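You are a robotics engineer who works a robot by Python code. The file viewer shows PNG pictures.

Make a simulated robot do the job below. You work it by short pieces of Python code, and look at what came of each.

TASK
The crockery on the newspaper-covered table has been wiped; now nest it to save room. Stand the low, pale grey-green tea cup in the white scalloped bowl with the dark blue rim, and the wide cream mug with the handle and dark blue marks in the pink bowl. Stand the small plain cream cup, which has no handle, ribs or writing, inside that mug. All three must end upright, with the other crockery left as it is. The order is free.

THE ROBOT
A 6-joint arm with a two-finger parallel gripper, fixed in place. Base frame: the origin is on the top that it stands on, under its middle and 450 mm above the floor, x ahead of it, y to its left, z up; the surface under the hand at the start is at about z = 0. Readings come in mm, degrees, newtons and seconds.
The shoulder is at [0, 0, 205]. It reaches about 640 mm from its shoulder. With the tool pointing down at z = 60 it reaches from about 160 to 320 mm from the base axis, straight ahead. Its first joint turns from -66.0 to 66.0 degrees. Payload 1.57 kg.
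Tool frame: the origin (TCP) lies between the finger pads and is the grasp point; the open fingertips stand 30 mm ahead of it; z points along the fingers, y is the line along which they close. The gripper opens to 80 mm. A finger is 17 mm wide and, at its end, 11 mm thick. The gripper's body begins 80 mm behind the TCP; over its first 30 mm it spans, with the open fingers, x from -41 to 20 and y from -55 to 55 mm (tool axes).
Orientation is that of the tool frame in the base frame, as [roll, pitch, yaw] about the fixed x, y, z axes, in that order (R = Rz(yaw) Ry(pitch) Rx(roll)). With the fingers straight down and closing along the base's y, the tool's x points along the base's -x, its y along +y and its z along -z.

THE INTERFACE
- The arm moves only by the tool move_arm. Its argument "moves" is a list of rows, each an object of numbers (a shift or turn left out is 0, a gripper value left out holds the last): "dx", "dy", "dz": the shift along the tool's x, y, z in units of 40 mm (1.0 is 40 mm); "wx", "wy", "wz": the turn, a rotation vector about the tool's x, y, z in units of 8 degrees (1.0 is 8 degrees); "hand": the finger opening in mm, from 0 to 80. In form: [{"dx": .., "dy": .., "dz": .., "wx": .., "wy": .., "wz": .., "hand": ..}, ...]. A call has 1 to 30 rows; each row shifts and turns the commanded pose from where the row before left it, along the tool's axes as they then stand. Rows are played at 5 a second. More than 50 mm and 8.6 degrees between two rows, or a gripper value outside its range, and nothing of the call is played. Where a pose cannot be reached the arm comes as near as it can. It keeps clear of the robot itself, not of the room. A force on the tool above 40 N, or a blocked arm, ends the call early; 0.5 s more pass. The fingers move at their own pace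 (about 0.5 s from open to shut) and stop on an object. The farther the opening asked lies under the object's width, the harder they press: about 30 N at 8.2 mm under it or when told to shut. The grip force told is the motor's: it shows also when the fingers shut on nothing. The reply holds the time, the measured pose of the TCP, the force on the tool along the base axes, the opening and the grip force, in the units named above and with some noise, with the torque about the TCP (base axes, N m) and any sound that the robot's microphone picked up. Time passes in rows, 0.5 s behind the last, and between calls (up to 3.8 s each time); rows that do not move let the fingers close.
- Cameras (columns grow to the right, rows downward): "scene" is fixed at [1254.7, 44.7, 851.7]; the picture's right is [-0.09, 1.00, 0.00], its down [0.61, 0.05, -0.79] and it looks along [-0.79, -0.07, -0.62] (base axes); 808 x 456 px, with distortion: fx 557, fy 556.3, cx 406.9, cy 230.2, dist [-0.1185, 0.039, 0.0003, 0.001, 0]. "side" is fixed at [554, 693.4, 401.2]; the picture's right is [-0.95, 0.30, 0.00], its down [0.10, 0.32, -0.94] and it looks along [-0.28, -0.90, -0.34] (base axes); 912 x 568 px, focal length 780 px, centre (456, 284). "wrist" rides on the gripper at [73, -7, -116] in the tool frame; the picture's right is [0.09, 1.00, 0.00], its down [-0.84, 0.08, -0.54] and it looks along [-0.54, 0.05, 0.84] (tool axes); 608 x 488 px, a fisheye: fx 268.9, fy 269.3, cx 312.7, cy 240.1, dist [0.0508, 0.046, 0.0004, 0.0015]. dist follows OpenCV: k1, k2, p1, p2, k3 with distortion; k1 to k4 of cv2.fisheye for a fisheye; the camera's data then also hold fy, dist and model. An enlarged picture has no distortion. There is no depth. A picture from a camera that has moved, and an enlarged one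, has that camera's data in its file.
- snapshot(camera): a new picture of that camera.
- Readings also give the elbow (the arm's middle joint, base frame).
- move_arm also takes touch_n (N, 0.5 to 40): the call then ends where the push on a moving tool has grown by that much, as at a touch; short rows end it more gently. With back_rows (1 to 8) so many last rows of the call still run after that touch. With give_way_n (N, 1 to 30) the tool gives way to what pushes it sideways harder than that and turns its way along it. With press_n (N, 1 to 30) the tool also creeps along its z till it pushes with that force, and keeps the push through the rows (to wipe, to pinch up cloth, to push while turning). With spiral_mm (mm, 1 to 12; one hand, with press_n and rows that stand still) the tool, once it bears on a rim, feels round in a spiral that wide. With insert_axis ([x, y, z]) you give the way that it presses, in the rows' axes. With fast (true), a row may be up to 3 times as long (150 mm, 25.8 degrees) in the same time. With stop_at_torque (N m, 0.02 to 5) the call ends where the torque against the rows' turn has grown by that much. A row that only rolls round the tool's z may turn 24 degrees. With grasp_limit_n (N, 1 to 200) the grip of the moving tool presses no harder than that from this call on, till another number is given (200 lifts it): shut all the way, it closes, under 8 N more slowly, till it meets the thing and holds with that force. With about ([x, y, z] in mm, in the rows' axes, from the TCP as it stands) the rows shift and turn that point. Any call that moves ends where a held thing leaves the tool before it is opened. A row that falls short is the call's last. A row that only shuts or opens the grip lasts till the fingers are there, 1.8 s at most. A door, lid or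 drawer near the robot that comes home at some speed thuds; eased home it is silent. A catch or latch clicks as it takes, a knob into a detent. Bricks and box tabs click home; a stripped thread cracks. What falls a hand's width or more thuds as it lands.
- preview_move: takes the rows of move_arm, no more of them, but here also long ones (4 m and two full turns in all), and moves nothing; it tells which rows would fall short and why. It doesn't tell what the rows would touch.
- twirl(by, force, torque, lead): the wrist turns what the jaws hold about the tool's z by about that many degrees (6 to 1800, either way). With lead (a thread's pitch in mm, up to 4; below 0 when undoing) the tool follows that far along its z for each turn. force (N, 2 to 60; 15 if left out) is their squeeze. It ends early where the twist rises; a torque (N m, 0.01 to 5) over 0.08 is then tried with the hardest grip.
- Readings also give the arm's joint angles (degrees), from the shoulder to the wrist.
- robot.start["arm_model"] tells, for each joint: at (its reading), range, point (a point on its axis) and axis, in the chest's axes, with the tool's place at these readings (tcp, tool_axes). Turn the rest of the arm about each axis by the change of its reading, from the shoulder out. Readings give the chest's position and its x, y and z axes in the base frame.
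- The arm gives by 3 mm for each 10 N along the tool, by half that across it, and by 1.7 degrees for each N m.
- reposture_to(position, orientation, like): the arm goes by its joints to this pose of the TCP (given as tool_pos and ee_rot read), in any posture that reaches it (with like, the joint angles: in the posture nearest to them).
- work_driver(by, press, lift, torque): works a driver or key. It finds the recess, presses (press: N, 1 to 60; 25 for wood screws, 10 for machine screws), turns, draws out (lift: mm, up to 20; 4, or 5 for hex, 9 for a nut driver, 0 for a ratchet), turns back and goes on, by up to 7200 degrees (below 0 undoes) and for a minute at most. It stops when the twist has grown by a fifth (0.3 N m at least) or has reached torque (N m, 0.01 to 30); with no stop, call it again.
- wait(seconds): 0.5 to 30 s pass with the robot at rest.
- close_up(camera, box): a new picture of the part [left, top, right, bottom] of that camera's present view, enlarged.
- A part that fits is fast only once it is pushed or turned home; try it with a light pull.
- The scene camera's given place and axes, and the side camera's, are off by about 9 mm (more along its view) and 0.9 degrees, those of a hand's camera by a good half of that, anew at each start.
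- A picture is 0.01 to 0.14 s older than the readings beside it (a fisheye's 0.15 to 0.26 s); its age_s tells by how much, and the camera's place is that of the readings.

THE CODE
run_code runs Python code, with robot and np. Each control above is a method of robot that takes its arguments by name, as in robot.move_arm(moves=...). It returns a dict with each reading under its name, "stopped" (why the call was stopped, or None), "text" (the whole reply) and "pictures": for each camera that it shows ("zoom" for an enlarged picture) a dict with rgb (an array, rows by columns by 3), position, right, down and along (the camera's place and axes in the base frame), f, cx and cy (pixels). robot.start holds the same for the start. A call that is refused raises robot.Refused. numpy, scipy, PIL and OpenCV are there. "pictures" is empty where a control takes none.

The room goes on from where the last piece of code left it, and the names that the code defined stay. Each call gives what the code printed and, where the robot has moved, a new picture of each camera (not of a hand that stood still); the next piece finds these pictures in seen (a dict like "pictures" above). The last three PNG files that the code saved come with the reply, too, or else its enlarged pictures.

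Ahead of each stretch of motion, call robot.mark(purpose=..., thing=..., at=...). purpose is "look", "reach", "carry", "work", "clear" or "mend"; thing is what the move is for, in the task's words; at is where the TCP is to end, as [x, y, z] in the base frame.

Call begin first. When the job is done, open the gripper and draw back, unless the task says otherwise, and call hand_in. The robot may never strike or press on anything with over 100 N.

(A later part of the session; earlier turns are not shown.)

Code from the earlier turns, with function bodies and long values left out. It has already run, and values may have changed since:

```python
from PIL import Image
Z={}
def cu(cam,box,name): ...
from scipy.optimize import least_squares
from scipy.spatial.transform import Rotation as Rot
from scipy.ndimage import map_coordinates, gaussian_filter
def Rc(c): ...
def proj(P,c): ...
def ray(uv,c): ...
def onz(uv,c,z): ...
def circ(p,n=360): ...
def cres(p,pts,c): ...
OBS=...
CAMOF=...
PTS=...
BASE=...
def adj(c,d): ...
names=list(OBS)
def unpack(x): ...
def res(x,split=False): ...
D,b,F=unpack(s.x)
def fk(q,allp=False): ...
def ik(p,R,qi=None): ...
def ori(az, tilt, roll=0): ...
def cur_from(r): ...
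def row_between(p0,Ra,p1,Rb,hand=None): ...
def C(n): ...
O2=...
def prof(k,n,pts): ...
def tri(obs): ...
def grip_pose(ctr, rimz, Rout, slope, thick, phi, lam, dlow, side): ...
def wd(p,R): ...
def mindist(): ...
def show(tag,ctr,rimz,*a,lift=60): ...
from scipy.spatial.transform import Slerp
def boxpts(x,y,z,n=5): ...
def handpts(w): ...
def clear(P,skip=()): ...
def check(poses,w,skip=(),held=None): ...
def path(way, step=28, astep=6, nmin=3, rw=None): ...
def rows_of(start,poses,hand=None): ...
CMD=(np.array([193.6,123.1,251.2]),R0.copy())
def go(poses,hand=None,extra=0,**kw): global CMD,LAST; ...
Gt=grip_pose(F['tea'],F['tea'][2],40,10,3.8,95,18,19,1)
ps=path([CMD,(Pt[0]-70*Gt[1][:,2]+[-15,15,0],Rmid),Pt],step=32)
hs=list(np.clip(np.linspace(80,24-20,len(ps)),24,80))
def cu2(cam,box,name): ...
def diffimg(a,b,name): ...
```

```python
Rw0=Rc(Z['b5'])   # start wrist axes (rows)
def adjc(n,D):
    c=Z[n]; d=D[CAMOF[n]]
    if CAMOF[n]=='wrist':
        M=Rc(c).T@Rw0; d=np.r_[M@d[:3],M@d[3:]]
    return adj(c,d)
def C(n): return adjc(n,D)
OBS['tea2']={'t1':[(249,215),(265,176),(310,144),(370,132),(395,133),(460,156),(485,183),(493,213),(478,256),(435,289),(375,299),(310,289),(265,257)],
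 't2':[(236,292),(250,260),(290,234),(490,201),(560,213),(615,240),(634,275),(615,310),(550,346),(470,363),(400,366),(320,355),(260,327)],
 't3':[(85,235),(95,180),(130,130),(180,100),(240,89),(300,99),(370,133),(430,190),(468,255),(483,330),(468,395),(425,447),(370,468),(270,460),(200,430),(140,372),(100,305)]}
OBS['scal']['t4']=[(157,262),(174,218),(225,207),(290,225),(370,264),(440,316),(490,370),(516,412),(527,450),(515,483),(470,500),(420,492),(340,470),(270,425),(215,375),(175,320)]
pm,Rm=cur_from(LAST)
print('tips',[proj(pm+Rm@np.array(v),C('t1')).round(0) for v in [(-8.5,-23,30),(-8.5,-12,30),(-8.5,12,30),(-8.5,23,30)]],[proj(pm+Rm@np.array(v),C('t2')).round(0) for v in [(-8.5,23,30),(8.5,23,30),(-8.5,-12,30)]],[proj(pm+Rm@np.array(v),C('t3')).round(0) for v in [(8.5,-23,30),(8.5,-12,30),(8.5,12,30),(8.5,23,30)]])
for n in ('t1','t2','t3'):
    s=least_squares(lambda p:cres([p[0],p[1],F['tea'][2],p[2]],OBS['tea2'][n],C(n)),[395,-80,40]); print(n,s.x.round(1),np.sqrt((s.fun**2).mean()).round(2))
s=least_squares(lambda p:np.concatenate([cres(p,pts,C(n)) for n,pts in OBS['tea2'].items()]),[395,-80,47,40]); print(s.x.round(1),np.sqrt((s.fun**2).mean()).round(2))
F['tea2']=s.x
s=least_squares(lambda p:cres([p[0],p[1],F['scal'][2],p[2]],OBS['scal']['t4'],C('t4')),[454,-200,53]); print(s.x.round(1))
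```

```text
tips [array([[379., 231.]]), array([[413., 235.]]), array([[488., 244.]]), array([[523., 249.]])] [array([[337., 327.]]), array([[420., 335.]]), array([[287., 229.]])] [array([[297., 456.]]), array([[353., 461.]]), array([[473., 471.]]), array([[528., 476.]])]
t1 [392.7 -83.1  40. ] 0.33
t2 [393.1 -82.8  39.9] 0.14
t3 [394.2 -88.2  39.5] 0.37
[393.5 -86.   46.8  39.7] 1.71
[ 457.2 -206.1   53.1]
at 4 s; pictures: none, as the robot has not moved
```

```python
PTS+=[('t1',(425,232),pm+Rm@np.array([-8.5,-11.9,30])),('t1',(392,227),pm+Rm@np.array([-8.5,-22.4,30])),('t1',(503,242),pm+Rm@np.array([-8.5,11.9,30])),('t1',(537,243),pm+Rm@np.array([-8.5,22.4,30])),
      ('t2',(345,331),pm+Rm@np.array([-8.5,22.4,30])),('t2',(421,338),pm+Rm@np.array([8.5,22.4,30])),('t2',(291,235),pm+Rm@np.array([-8.5,-11.9,30])),
      ('t3',(343,467),pm+Rm@np.array([8.5,-11.9,30])),('t3',(472,480),pm+Rm@np.array([8.5,11.9,30]))]
for k,o in O2.items(): OBS[k]=o
def bundle():
    global D,b,names
    names=list(OBS)
    def res(x,split=False):
        Dx,bx,Fx=unpack(x); Cc={n:adjc(n,Dx) for n in CAMOF}; out={}
        for k in names:
            for n,pts in OBS[k].items(): out[k,n]=cres(Fx[k],pts,Cc[n])/(1.0 if k=='scal' else 0.7)
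        for n,pts in BASE['bot'].items(): out['bot',n]=cres([0,0,0,bx[0]],pts,Cc[n])/0.8
        for n,pts in BASE['top'].items(): out['top',n]=cres([0,0,bx[1],bx[0]],pts,Cc[n])/1.0
        out['pts']=np.concatenate([(proj(P,Cc[n])[0]-uv)*np.linalg.norm(P-Cc[n]['position'])/Cc[n]['f']/0.8 for n,uv,P in PTS])
        out['prior']=np.r_[Dx['scene'][:3]/7,Dx['scene'][3:]/.6,Dx['side'][:3]/7,Dx['side'][3:]/.6,Dx['wrist'][:3]/3.5,Dx['wrist'][3:]/.35]
        return out if split else np.concatenate(list(out.values()))
    x0=np.r_[D['scene'],D['side'],D['wrist'],b,np.concatenate([F[k] for k in names])]
    s=least_squares(res,x0,loss='soft_l1',f_scale=2,max_nfev=25)
    D,b,Fn=unpack(s.x); F.update(Fn)
    for k,v in D.items(): print(k,v.round(2))
    for k,v in Fn.items(): print(k,v.round(1))
    o=res(s.x,True)
    for k,v in o.items(): print(k,np.sqrt((v**2).mean()).round(1),end='; ')
    print((o['pts']*.8).round(1).reshape(-1,2).tolist())
bundle()
```

```text
scene [ 1.49 -7.1  10.51 -0.14 -1.32 -0.02]
side [-6.14 -6.04  0.68  0.18 -0.58  0.02]
wrist [-3.21  0.38 -4.48 -0.03  0.05 -0.18]
tea [429.9 -98.8  46.6  40.4]
scal [ 455.1 -205.8   49.3   53.4]
mug [489.9   1.8  66.4  44.5]
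pink [469.8 157.1  47.3  74.9]
cream [352.5 204.8  62.8  34.1]
tall [352.7 128.2  98.4  35.2]
bluecup [262.9 258.9 120.2  34. ]
cafe [192.6 130.7  94.5  37.5]
yellow [128.8 250.1  76.2  36.6]
ribbed [ 190.2 -269.4  104.8   37.6]
bluemug [194.2 -62.7  95.6  44.9]
orange1 [ 347.5 -182.    56.9   39.6]
tea2 [393.6 -87.3  46.3  40.1]
glass1 [ 371.  -268.8  189.2   41.1]
glass2 [ 280.8 -292.4  188.5   41.5]
shot1 [ 347.  -182.3   92.1   23.4]
shot2 [299.2 -69.   92.3  23.2]
tumbler [ 242.8 -164.6   97.8   39.3]
orange2 [296.6 -69.   57.9  39.5]
plate [266.8 260.8  67.9  69.6]
('tea', 'm1') 0.5; ('tea', 'm3') 0.4; ('scal', 'm1') 0.4; ('scal', 'm3') 0.6; ('scal', 't4') 0.9; ('mug', 'm2') 0.5; ('mug', 'm4') 0.5; ('mug', 'd9') 1.4; ('pink', 'm2') 0.7; ('pink', 'm5') 0.6; ('pink', 'b5') 1.1; ('cream', 'd2') 0.3; ('cream', 'd1') 0.8; ('cream', 'b5') 0.6; ('tall', 'd2') 0.7; ('tall', 'm6') 0.4; ('tall', 'b5') 0.5; ('bluecup', 's3') 1.3; ('bluecup', 'm6') 0.7; ('bluecup', 'b6') 1.4; ('cafe', 'b6') 0.7; ('cafe', 's3') 1.5; ('cafe', 'b3') 0.4; ('cafe', 'm6') 0.5; ('yellow', 'b6') 1.5; ('yellow', 's3') 1.5; ('ribbed', 'd7') 0.7; ('ribbed', 'd5') 1.1; ('ribbed', 'd8') 3.3; ('bluemug', 'b1') 1.0; ('bluemug', 's2') 1.3; ('bluemug', 'd8') 2.0; ('bluemug', 'd3') 1.0; ('orange1', 'd6') 0.8; ('orange1', 's2') 1.4; ('tea2', 't1') 0.7; ('tea2', 't2') 0.4; ('tea2', 't3') 0.6; ('glass1', 'g1') 0.6; ('glass1', 'g2') 1.3; ('glass2', 'g1') 0.5; ('glass2', 'g2') 1.1; ('shot1', 'g1') 0.7; ('shot1', 'g2') 0.9; ('shot2', 'g1') 0.4; ('shot2', 'g2') 0.4; ('tumbler', 'g1') 0.3; ('tumbler', 'g2') 0.8; ('orange2', 'g1') 1.1; ('orange2', 'g2') 1.1; ('plate', 'm6') 1.1; ('plate', 's3') 1.2; ('plate', 'b6') 1.3; ('bot', 'b1') 0.3; ('bot', 'b3') 0.6; ('top', 'b1') 1.0; ('top', 'b3') 0.5; pts 1.0; prior 0.9; [[-0.3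, -0.4], [0.2, -0.7], [1.4, 0.7], [-0.1, 0.1], [1.0, 0.9], [1.4, 0.5], [-0.2, 0.7], [0.3, 1.2], [0.4, 0.2], [0.5, 0.6], [-1.0, -0.2], [-1.5, 0.7], [0.1, -0.1], [1.2, 0.0], [0.8, 0.1], [1.2, -0.7], [-0.9, -1.4]]
at 4 s; pictures: none, as the robot has not moved
```

```python
F['tea_old']=F['tea'].copy(); F['tea']=F['tea2'].copy(); del F['tea2']; TEAOLD=F.pop('tea_old'); OBS.pop('tea'); OBSTEA2=OBS.pop('tea2')
print('cloth edge',onz([(577,190),(590,130),(590,270)],C('t1'),15).round(0))
Gt=grip_pose(F['tea'],F['tea'][2],40,10,3.8,95,18,19,1)
Gt=(Gt[0]+[0,0,1.0],Gt[1])   # the arm reads about 1 mm low
ps=path([CMD,(Gt[0]-24*Gt[1][:,2]+[1,0,0],Gt[1]),Gt],step=12)
check(ps,24,skip=('tea',)); print(Gt[0],[p.round(0).tolist() for p,R in ps])
robot.mark(purpose='reach',thing='low, pale grey-green tea cup',at=Gt[0].round(1).tolist())
r=go(ps,24,touch_n=5)
cu2('wrist',[215,110,405,290],'u1'); cu2('scene',[345,235,435,305],'u2'); cu2('side',[325,290,445,395],'u3')
```

```text
cloth edge [[343. -22.  15.]
 [311. -20.  15.]
 [382. -15.  15.]]
fing (16.8, 'cloth', 7); body (37.7, 'shot2', 7); cam (42.9, 'shot2', 7); max wd 347
[383.99742145 -48.61640703  59.78610264] [[403.0, -50.0, 95.0], [394.0, -48.0, 93.0], [384.0, -46.0, 90.0], [378.0, -45.0, 85.0], [377.0, -46.0, 78.0], [379.0, -47.0, 70.0], [382.0, -48.0, 63.0], [384.0, -49.0, 60.0]]
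time_s: 6.7
tool_pos: [385.2, -48.5, 58.2]
ee_rot: [-169.6, 17.4, -171.7]
wrist_force: [-0.4, -0.4, -0.2]
ft_torque: [-0.01, 0.0, 0.01]
width: 23.8
grasp_force: 0.1
joint angles: [-3.3, 36.8, 0.0, 99.0, -19.5, 27.3, 12.7]
elbow: [152.8, 10.0, 374.6]
joints allow a turn about the tool's z of: [160.0, -180.0]
chest position: [0.5, -0.7, 205.5]
chest axes: [[1.0, 0.0, 0.0], [0.0, 1.0, 0.0], [0.0, 0.0, 1.0]]
aim [384.  -48.6  59.8] err [ 1.2  0.1 -1.6] [0.05 0.33 0.1 ]
at 7 s; pictures: scene, wrist, side, u1.png, u2.png, u3.png
```

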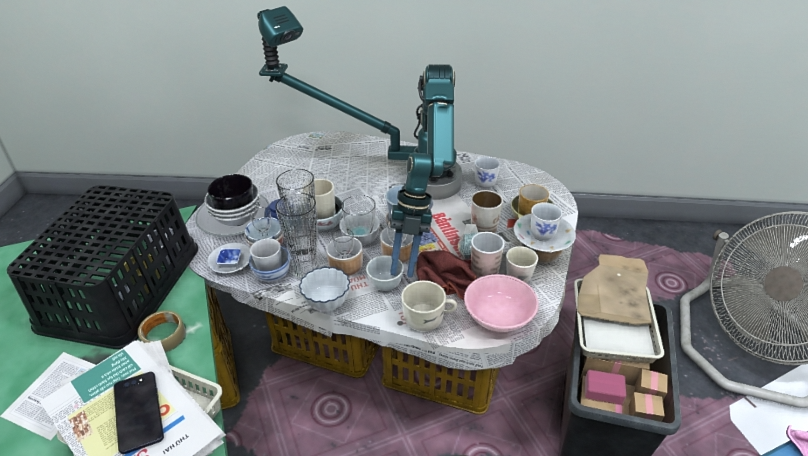

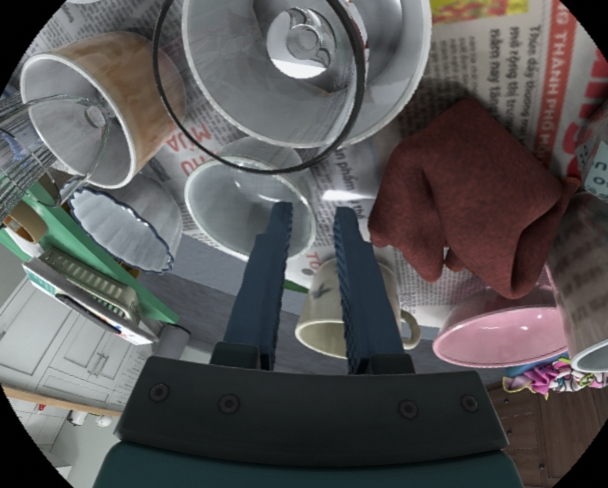

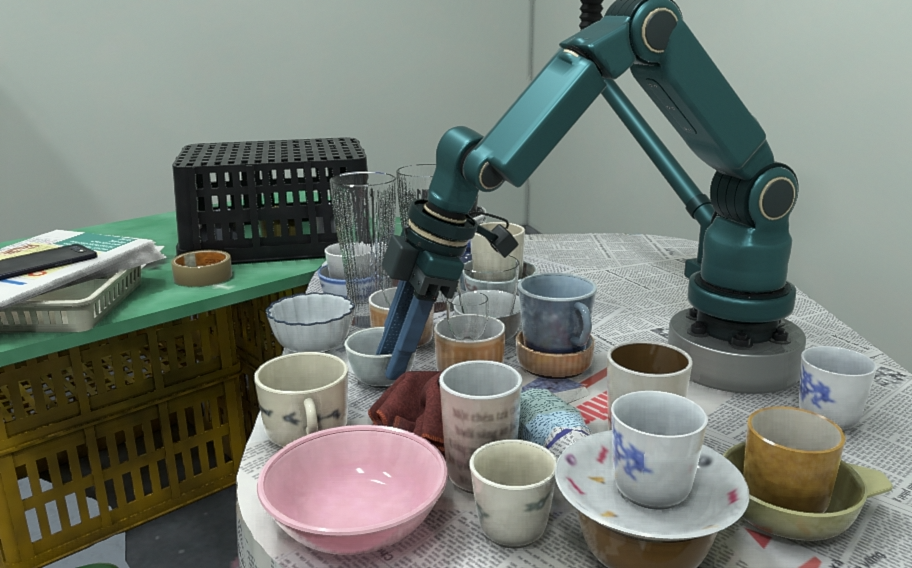

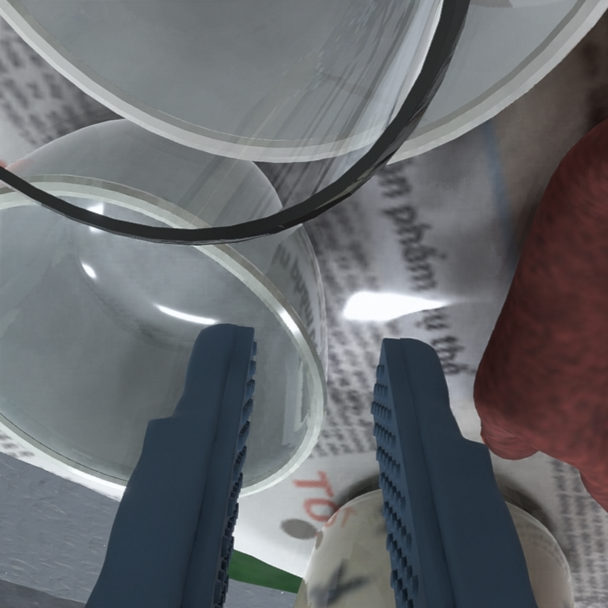

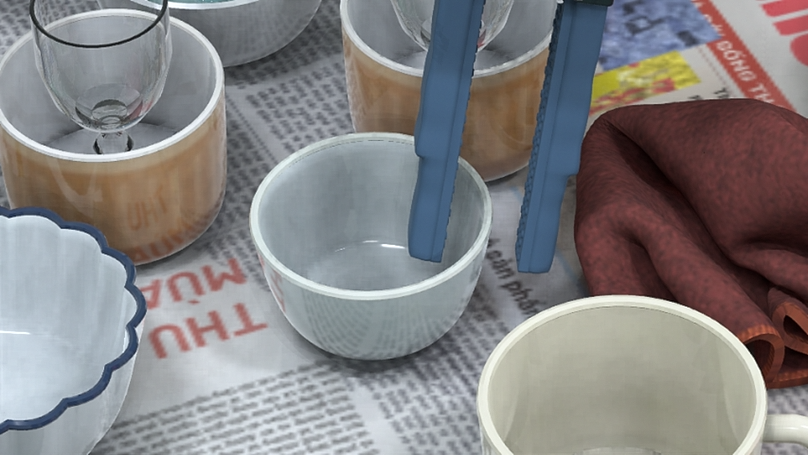

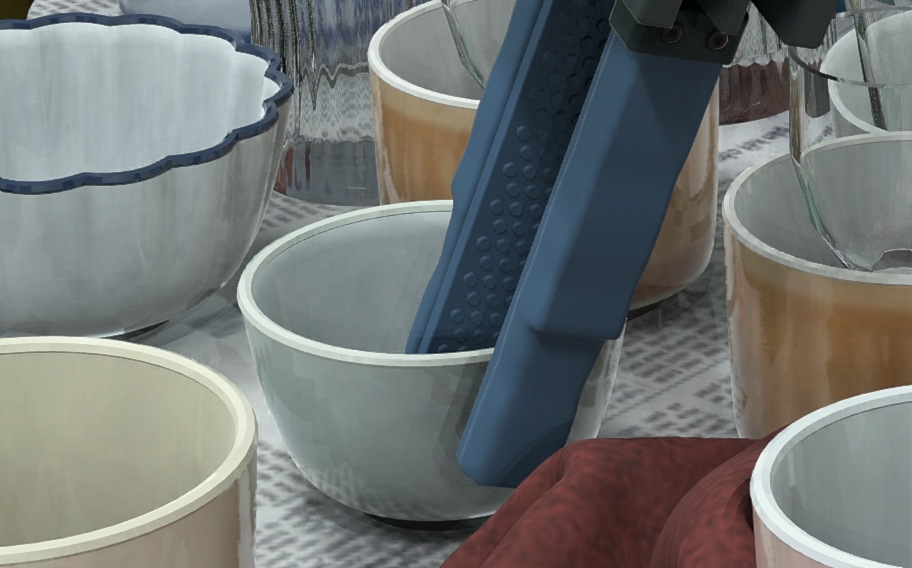

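```python
r=robot.move_arm(moves=[{'hand':0.0},{'hand':0.0}]); LAST=r; print(r['text'])
cu2('scene',[345,235,435,305],'u4'); cu2('side',[325,290,445,395],'u5')
```

```text
time_s: 7.4
tool_pos: [384.8, -48.7, 59.1]
ee_rot: [-169.4, 17.9, -171.5]
wrist_force: [1.7, 0.6, 2.9]
mean force: [0.53, 0.16, 1.32]
ft_torque: [-0.11, -0.14, 0.04]
width: 4.6
grasp_force: 29.7
joint angles: [-3.3, 36.4, 0.0, 100.0, -20.6, 26.3, 13.7]
elbow: [153.3, 8.2, 371.6]
joints allow a turn about the tool's z of: [160.0, -180.0]
chest position: [0.5, -0.7, 205.5]
chest axes: [[1.0, 0.0, 0.0], [0.0, 1.0, 0.0], [0.0, 0.0, 1.0]]
at 7 s; pictures: scene, wrist, side, u4.png, u5.png
```

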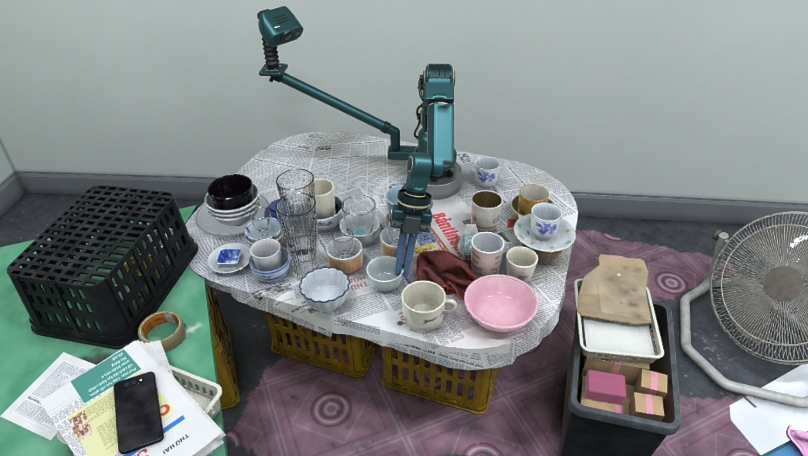

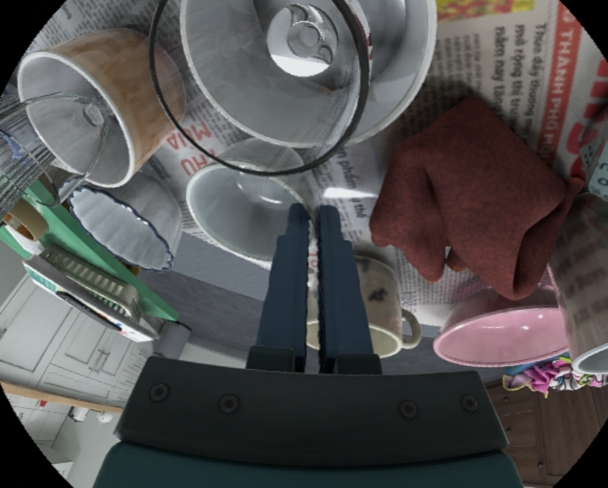

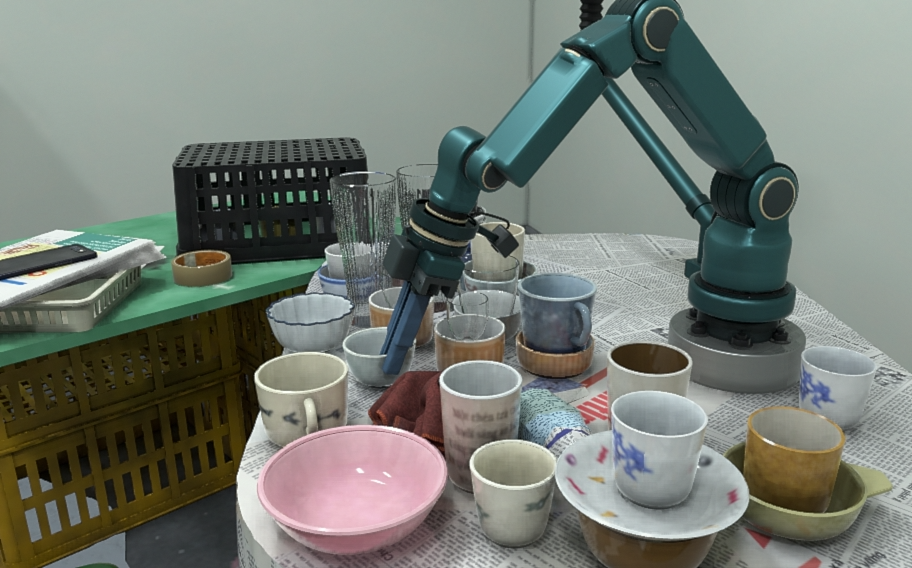

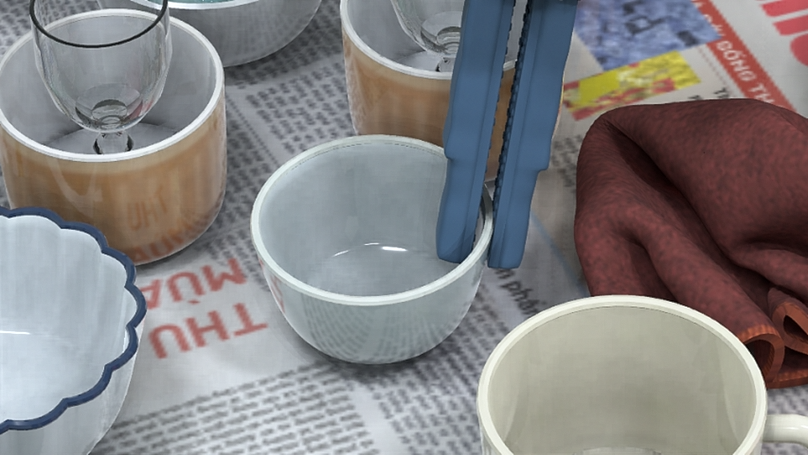

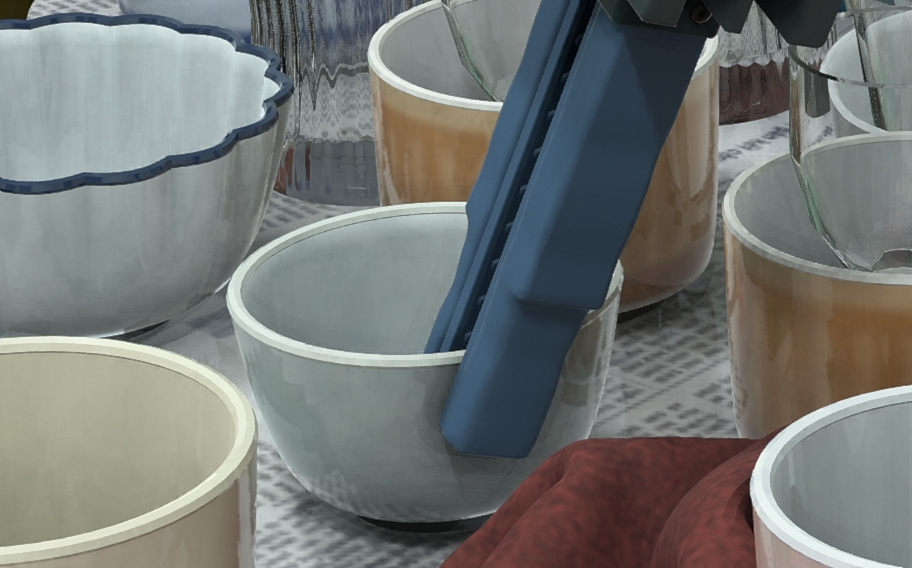

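```python
def cup_pts(prof_):
    return np.vstack([circ([0,0,z,r_],24) for z,r_ in prof_])
TEA=cup_pts([(0,20),(8,28),(16,33),(28,37),(46.5,40)])
c0=np.array([395.8,-86.5,0.]); Rg=CMD[1]; pg=CMD[0].copy()
heldT=(TEA+c0-pg)@Rg
def rz(a): return Rot.from_euler('z',a,degrees=True).as_matrix()
def lean(az,a): return Rot.from_rotvec(-np.radians(a)*np.array([-np.sin(np.radians(az)),np.cos(np.radians(az)),0])).as_matrix()
def carried(base,M): return (np.array(base,float)+M@(pg-c0),M@Rg)
Mh=lean(-24,3)@rz(3)
way=[CMD,carried(c0+[3,-1,35],np.eye(3)),carried([428,-135,72],lean(-20,2)@rz(1.5)),carried([455.8,-211.5,65],Mh)]
ps=path(way,step=20)
check(ps[2:],5,skip=('tea',),held=heldT); print(len(ps),ps[-1][0])
pv=robot.preview_move(moves=rows_of(CMD,ps,0))['text']; print(pv)
if 'every row' in pv:
    robot.mark(purpose='carry',thing='low, pale grey-green tea cup',at=carried([455.8,-211.5,6],rz(3))[0].round(1).tolist())
    r=go(ps,0)
    cu2('scene',[280,215,380,320],'v1'); cu2('side',[250,235,390,360],'v2'); cu2('wrist',[170,120,350,300],'v3')
```

```text
fing (36.5, 'cloth', 0); body (16.3, 'glass1', 11); cam (43.6, 'glass1', 11); held (14.6, 'scal', 11); max wd 403
14 [ 439.20717126 -173.02880939  123.25367862]
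every row is in reach
time_s: 10.6
tool_pos: [439.5, -173.2, 123.9]
ee_rot: [-167.8, 20.1, -168.3]
wrist_force: [0.3, -0.5, -0.9]
ft_torque: [0.02, 0.04, -0.01]
width: 4.5
grasp_force: 29.6
joint angles: [15.7, 51.0, 0.0, 49.2, -2.3, 56.7, -24.4]
elbow: [183.9, -53.7, 331.1]
joints allow a turn about the tool's z of: [190.0, -140.0]
chest position: [0.5, -0.7, 205.5]
chest axes: [[1.0, 0.0, 0.0], [0.0, 1.0, 0.0], [0.0, 0.0, 1.0]]
aim [ 439.2 -173.   123.3] err [ 0.3 -0.2  0.6] [ 0.12  0.09 -0.08]
at 11 s; pictures: scene, wrist, side, v1.png, v2.png, v3.png
```

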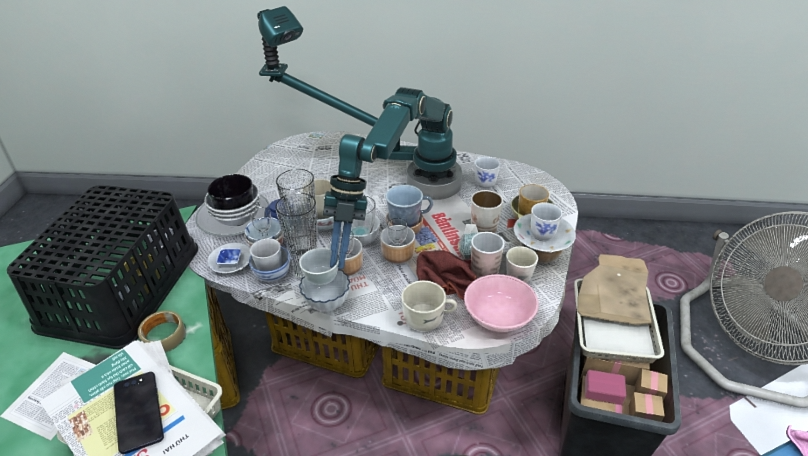

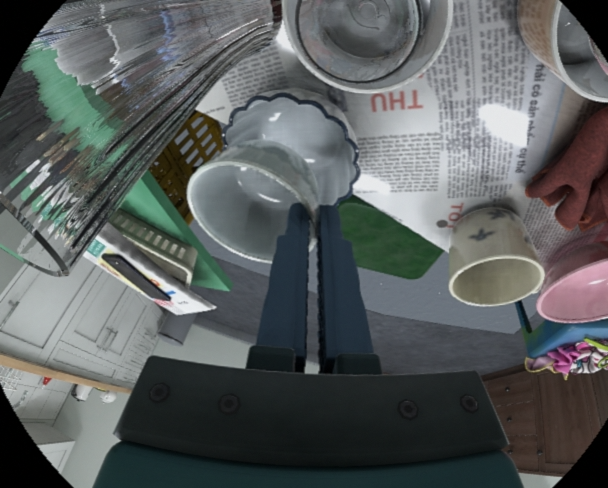

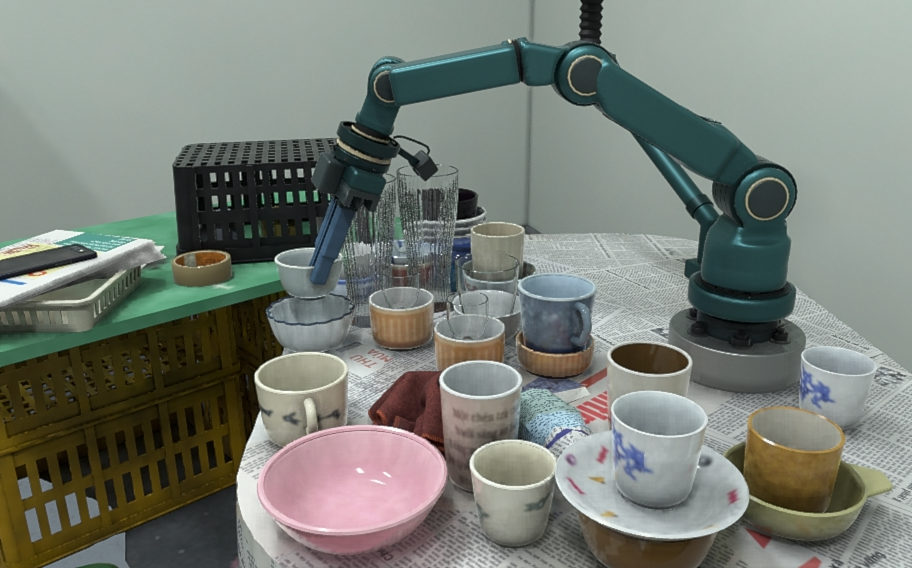

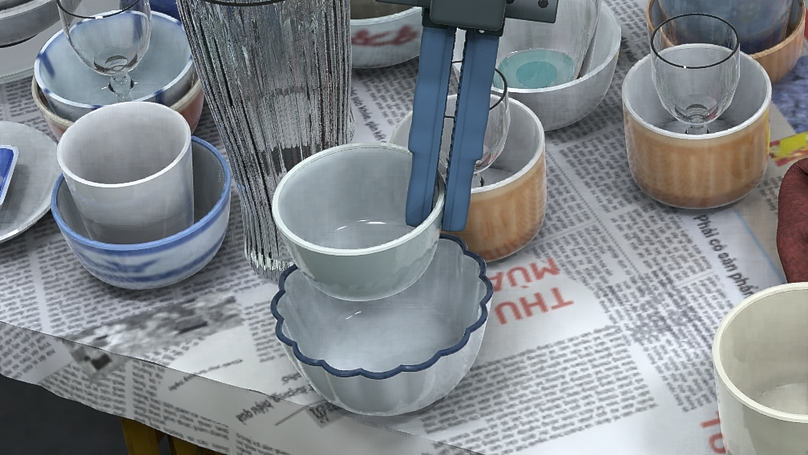

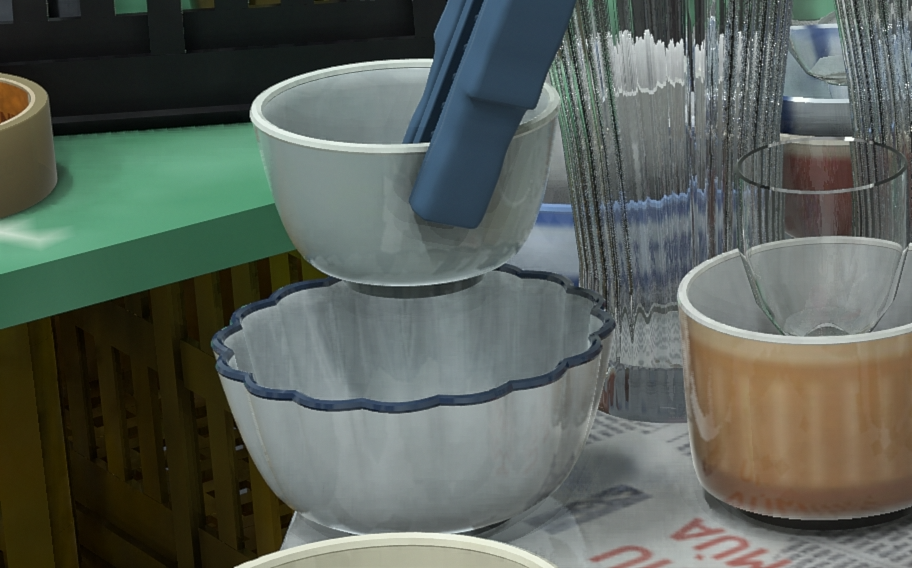

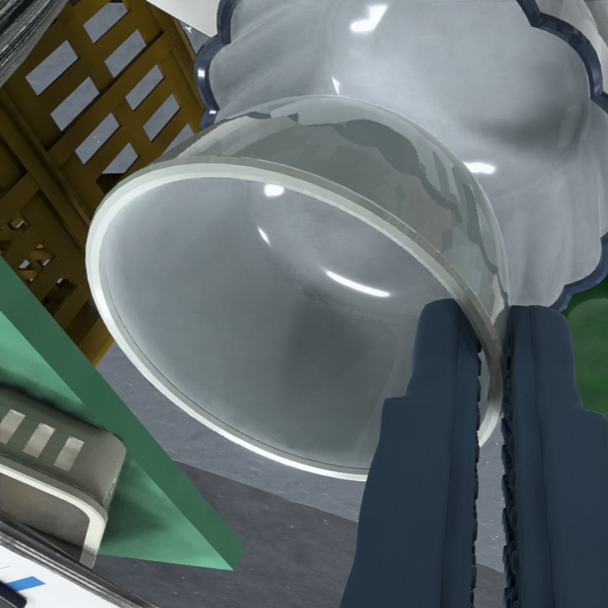

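```python
def tcirc(p,n=240):
    M=Rot.from_rotvec(np.radians([p[4],p[5],0])).as_matrix(); return circ([0,0,0,p[3]],n)@M.T+p[:3]
def tres(p,pts,c):
    q=proj(tcirc(p),c); pts=np.array(pts,float)
    t=np.roll(q,-1,0)-np.roll(q,1,0); t/=np.linalg.norm(t,axis=1)[:,None]; n=np.c_[t[:,1],-t[:,0]]
    i=np.argmin(((pts[:,None]-q[None])**2).sum(2),1)
    return ((pts-q[i])*n[i]).sum(1)*np.linalg.norm(np.array(p[:3])-c['position'])/c['f']
def tfit(o,p0):
    s=least_squares(lambda p:np.concatenate([tres(p,pts,C(n)) for n,pts in o.items()]),p0)
    print(list(o),s.x.round(1),'rms',np.sqrt((s.fun**2).mean()).round(2)); return s.x
o={'v1':[(271,205),(282,176),(315,151),(365,142),(400,147),(444,190),(432,228),(400,247),(355,256),(310,248),(282,230)],
 'v2':[(249,110),(265,88),(320,67),(400,58),(430,59),(555,88),(560,103),(540,124),(420,153),(350,152),(285,138),(258,123)],
 'v3':[(85,255),(98,205),(140,168),(205,155),(280,163),(360,197),(430,252),(478,310),(498,365),(495,425),(360,480),(290,467),(210,428),(140,370),(100,310)]}
T1=tfit({k:o[k] for k in('v1','v2')},[453,-211,111,40,0,0]); T=tfit(o,T1)
so={'v1':[(270,308),(277,279),(442,234),(470,246),(487,265),(494,290),(487,318),(468,341),(440,362),(400,377),(360,377),(320,371),(295,352),(275,330)],
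    'v2':[(210,345),(232,313),(275,290),(510,265),(565,276),(603,296),(616,325),(598,355),(545,385),(470,405),(410,412),(335,411),(270,399),(222,373)]}
s=least_squares(lambda p:np.concatenate([cres(p,pts,C(n)) for n,pts in so.items()]),F['scal']); print('scal',s.x.round(1))
print('expected',(np.array([455.8,-211.5,65])+Mh@[0,0,46.3]).round(1),np.degrees(Rot.from_matrix(lean(-24,3)).as_rotvec()).round(1))
```

```text
['v1', 'v2'] [ 451.9 -211.2  111.3   40.2   -1.    -1.7] rms 0.5
['v1', 'v2', 'v3'] [ 4.511e+02 -2.127e+02  1.105e+02  4.050e+01 -4.000e-01 -2.200e+00] rms 0.81
scal [ 454.7 -205.8   48.7   53.3]
expected [ 453.6 -210.5  111.2] [-1.2 -2.7  0. ]
at 11 s; pictures: none, as the robot has not moved
```

```python
def rebase(T,h):
    # from the fitted rim pose: base centre and rotation of the held piece, tied to the commanded pose
    M=Rot.from_rotvec(np.radians([T[4],T[5],0])).as_matrix()
    return dict(base=T[:3]-M@[0,0,h],M=M,p=CMD[0].copy(),R=CMD[1].copy())
def place(H,base,M=np.eye(3)):
    A=M@H['M'].T; return (np.array(base,float)+A@(H['p']-H['base']),A@H['R'])
Ht=rebase(np.r_[451.7,-211.5,111.0,40,-0.8,-1.8],46.3)
xy=np.array([454.9,-205.8])-6.3*np.array([np.cos(np.radians(98)),np.sin(np.radians(98))])
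ps=path([CMD,place(Ht,[*xy,42]),place(Ht,[*xy,11])],step=7)
ps+=[place(Ht,[*xy,z]) for z in np.arange(10,1.9,-1.0)]
check(ps,5,skip=('tea','scal')); print(len(ps),xy)
r=go(ps,0,touch_n=2.5)
pm,Rm=cur_from(r); print('base z',pm[2]-(place(Ht,[*xy,0])[0][2]))
cu2('scene',[280,235,380,320],'v4'); cu2('side',[250,260,390,370],'v5'); cu2('wrist',[170,120,370,300],'v6')
```

```text
fing (43.9, 'orange1', 20); body (15.6, 'glass1', 9); cam (38.1, 'glass1', 4); max wd 410
21 [ 455.77679054 -212.03868883]
time_s: 15.1
tool_pos: [445.4, -174.4, 67.1]
ee_rot: [-168.6, 18.6, -168.6]
wrist_force: [-1.4, 0.1, 0.2]
ft_torque: [0.0, 0.01, 0.03]
width: 4.5
grasp_force: 29.6
joint angles: [15.7, 58.3, 0.0, 50.7, -2.5, 49.5, -23.9]
elbow: [196.0, -56.0, 304.2]
joints allow a turn about the tool's z of: [190.0, -140.0]
chest position: [0.5, -0.7, 205.5]
chest axes: [[1.0, 0.0, 0.0], [0.0, 1.0, 0.0], [0.0, 0.0, 1.0]]
stopped in row 18: the force on the tool changed by as much as was asked; the commanded pose now lies on the row's line, as far along as the tool got
aim [ 443.7 -173.7   61.5] err [ 1.7 -0.7  5.6] [-0.24 -0.09 -0.11]
base z 7.624112238244841
at 15 s; pictures: scene, wrist, side, v4.png, v5.png, v6.png
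```

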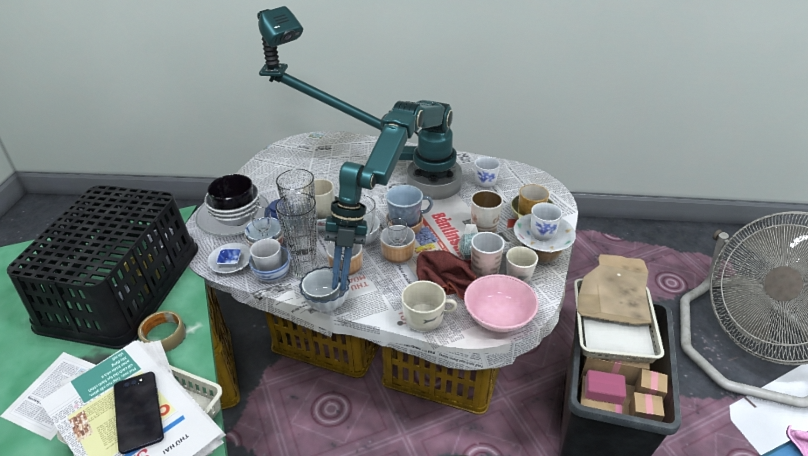

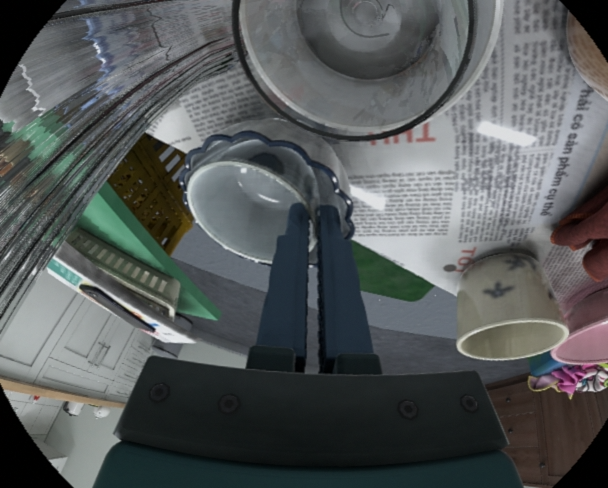

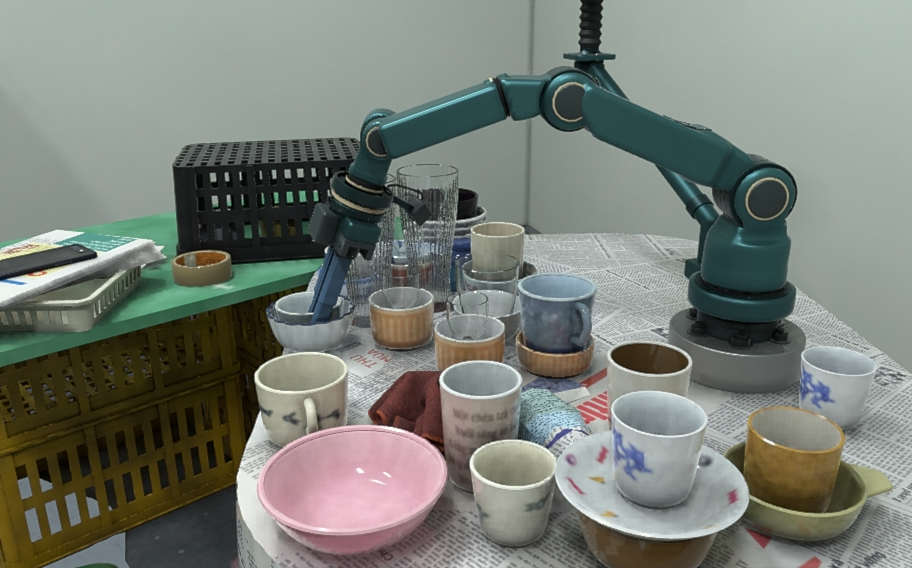

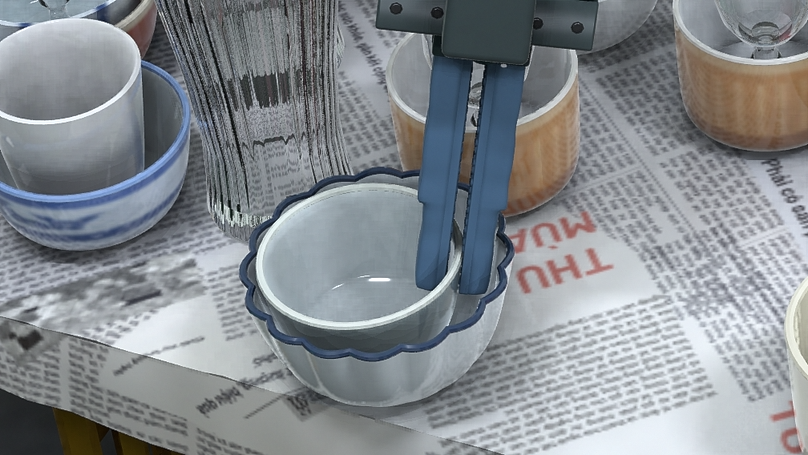

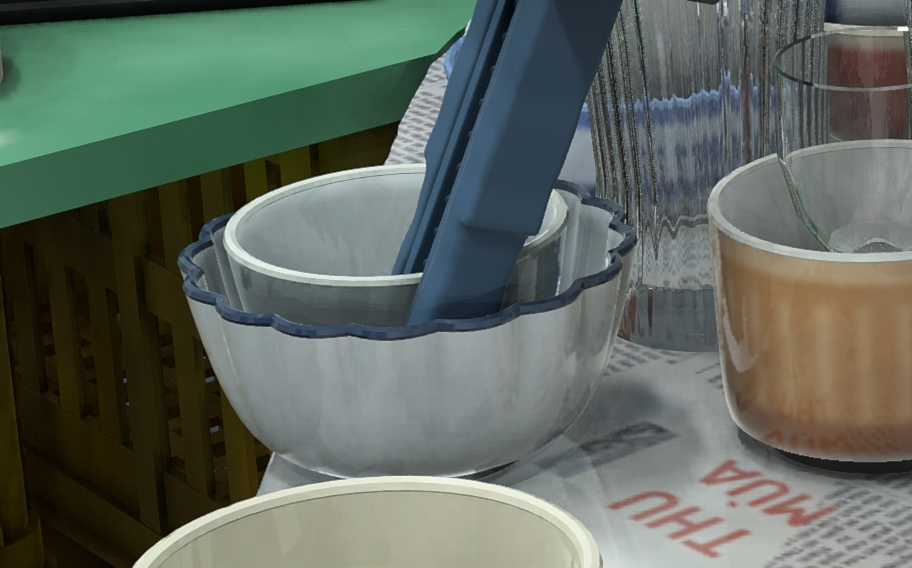

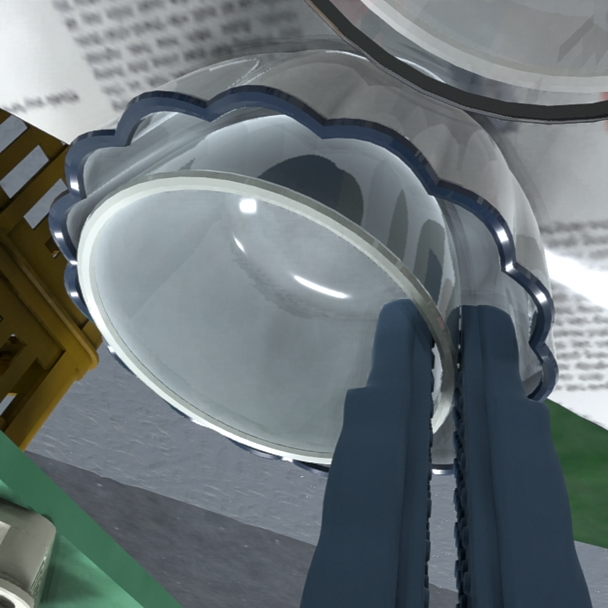

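```python
CMD=(np.array([444.2,-173.9,66.8]),CMD[1])
up=(CMD[0]-42*CMD[1][:,2],CMD[1])
robot.mark(purpose='clear',thing='low, pale grey-green tea cup',at=up[0].round(1).tolist())
ps=[CMD,CMD,CMD]+path([CMD,up],step=9)
r=go(ps,9.0)
cu2('scene',[280,235,380,320],'v7'); cu2('side',[250,260,390,370],'v8')
```

```text
time_s: 17.9
tool_pos: [430.8, -170.3, 107.1]
ee_rot: [-168.6, 18.6, -168.6]
wrist_force: [0.3, 0.2, 0.5]
ft_torque: [-0.02, -0.01, 0.01]
width: 9.1
grasp_force: 0.1
joint angles: [15.6, 49.8, 0.0, 56.2, -2.5, 52.5, -24.0]
elbow: [181.3, -52.2, 333.5]
joints allow a turn about the tool's z of: [190.0, -140.0]
chest position: [0.5, -0.7, 205.5]
chest axes: [[1.0, 0.0, 0.0], [0.0, 1.0, 0.0], [0.0, 0.0, 1.0]]
aim [ 429.7 -168.6  105.9] err [ 1.1 -1.7  1.2] [-0.24 -0.09 -0.11]
at 18 s; pictures: scene, wrist, side, v7.png, v8.png
```

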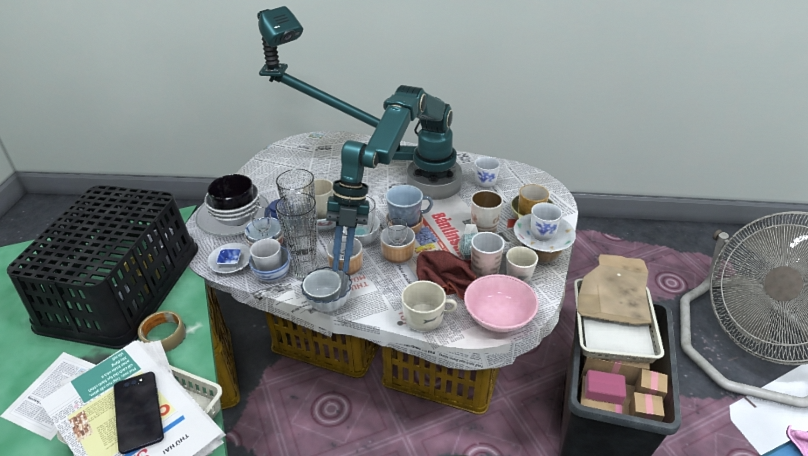

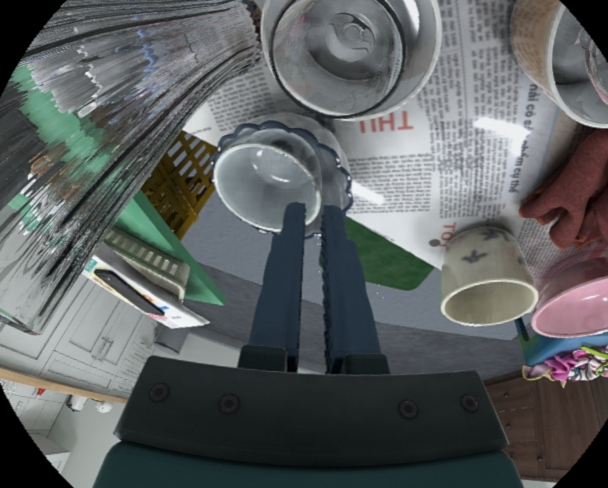

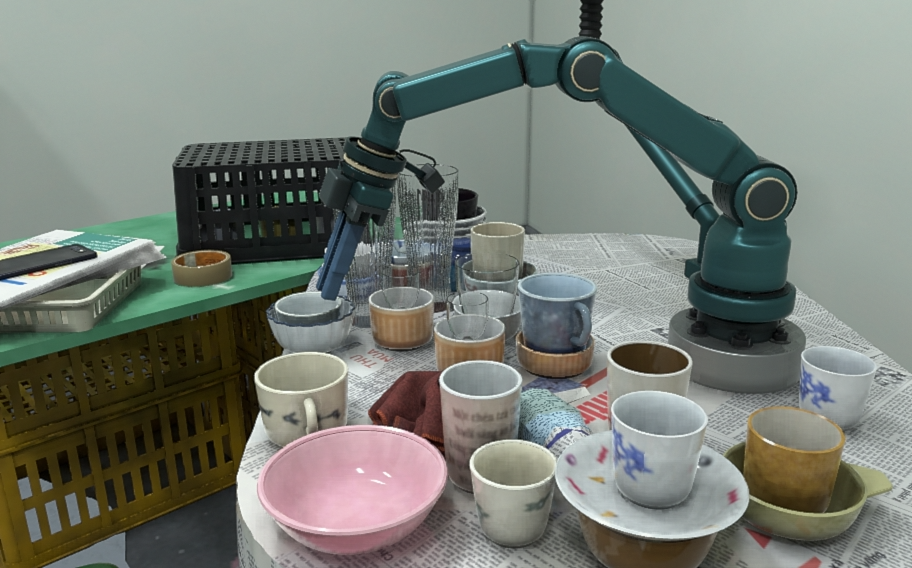

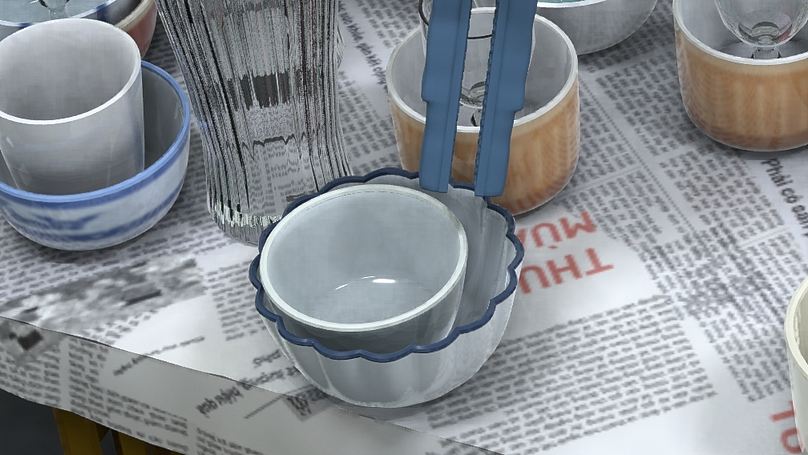

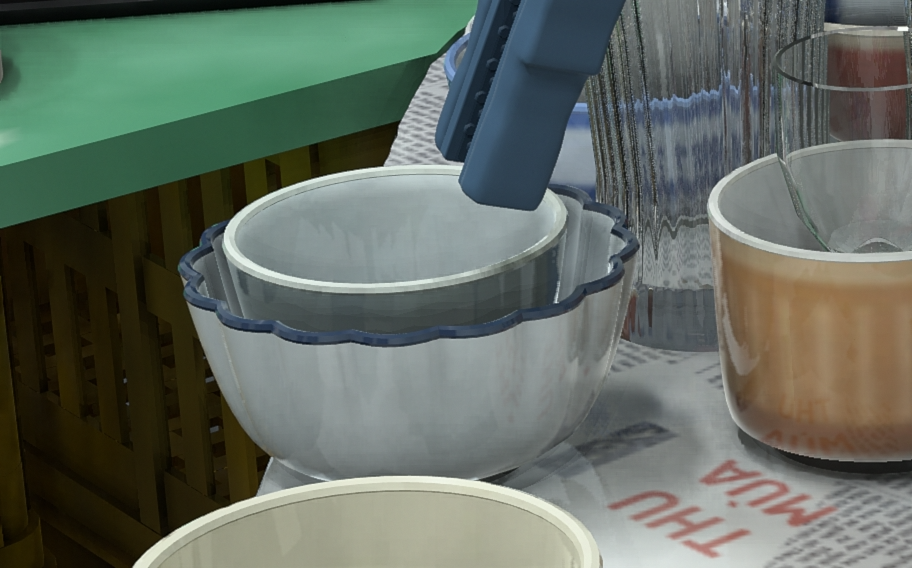

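```python
o={'v7':[(259,262),(272,224),(310,195),(365,184),(410,189),(450,210),(468,246),(455,288),(415,321),(360,333),(310,325),(272,299)],
   'v8':[(222,240),(240,207),(300,178),(390,166),(440,165),(560,198),(567,215),(550,243),(480,276),(380,293),(300,288),(245,268)]}
T=tfit(o,[455,-211,53,40,0,0])
F['tea']=T[:4].copy()
CMD=(CMD[0]+[0.9,-1.2,0.8],CMD[1])
Gm=grip_pose(F['mug'],F['mug'][2],44.2,3,4.4,-100,24,26,-1)
Pm=(Gm[0]-46*Gm[1][:,2],Gm[1])
Rmid=Slerp([0,1],Rot.from_matrix([CMD[1],Gm[1]]))(0.5).as_matrix()
ps=path([CMD,(np.array([438,-100,124.]),Rmid),Pm],step=26,astep=5.5)
check(ps,24); check([Gm],24,skip=('mug',)); print(len(ps),Gm[0],Pm[0])
print(robot.preview_move(moves=rows_of(CMD,ps+[Gm],24))['text'])
```

```text
['v7', 'v8'] [ 4.572e+02 -2.102e+02  5.350e+01  4.030e+01 -1.000e+00  4.000e-01] rms 0.54
fing (16.8, 'mug', 8); body (18.8, 'glass1', 0); cam (52.4, 'glass1', 0); max wd 396
fing (74.2, 'cloth', 0); body (63.2, 'mug', 0); cam (54.4, 'shot2', 0); max wd 395
9 [476.43139403 -37.58990865  71.46966766] [457.62384598 -36.50687718 113.43516752]
every row is in reach
at 18 s; pictures: scene, wrist, side
```

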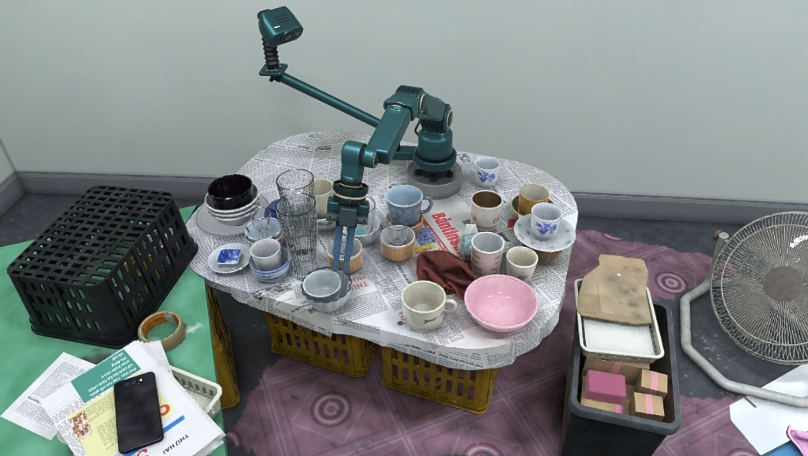

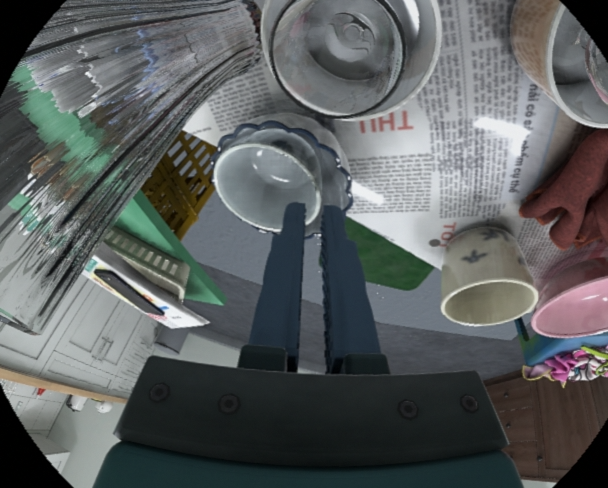

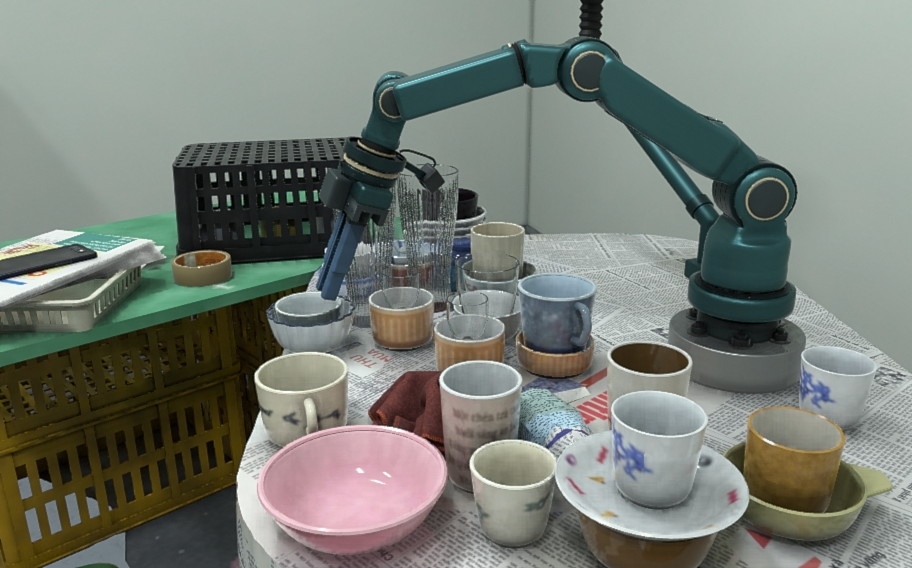

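```python
robot.mark(purpose='reach',thing='wide cream mug',at=Gm[0].round(1).tolist())
r=go(ps,list(np.linspace(12,24,len(ps))))
cu2('scene',[375,250,485,340],'w1'); cu2('side',[235,305,385,455],'w2'); cu2('wrist',[260,110,430,280],'w3')
```

```text
time_s: 20.2
tool_pos: [456.8, -36.0, 114.7]
ee_rot: [176.6, 24.0, 168.8]
wrist_force: [-0.1, 0.0, -1.0]
ft_torque: [0.03, 0.02, -0.01]
width: 24.0
grasp_force: 0.0
joint angles: [-1.4, 45.1, 0.0, 64.1, -2.4, 46.6, 13.1]
elbow: [176.0, 5.0, 347.1]
joints allow a turn about the tool's z of: [160.0, -180.0]
chest position: [0.5, -0.7, 205.5]
chest axes: [[1.0, 0.0, 0.0], [0.0, 1.0, 0.0], [0.0, 0.0, 1.0]]
aim [457.6 -36.5 113.4] err [-0.8  0.5  1.3] [ 0.1  -0.06  0.18]
at 20 s; pictures: scene, wrist, side, w1.png, w2.png, w3.png
```

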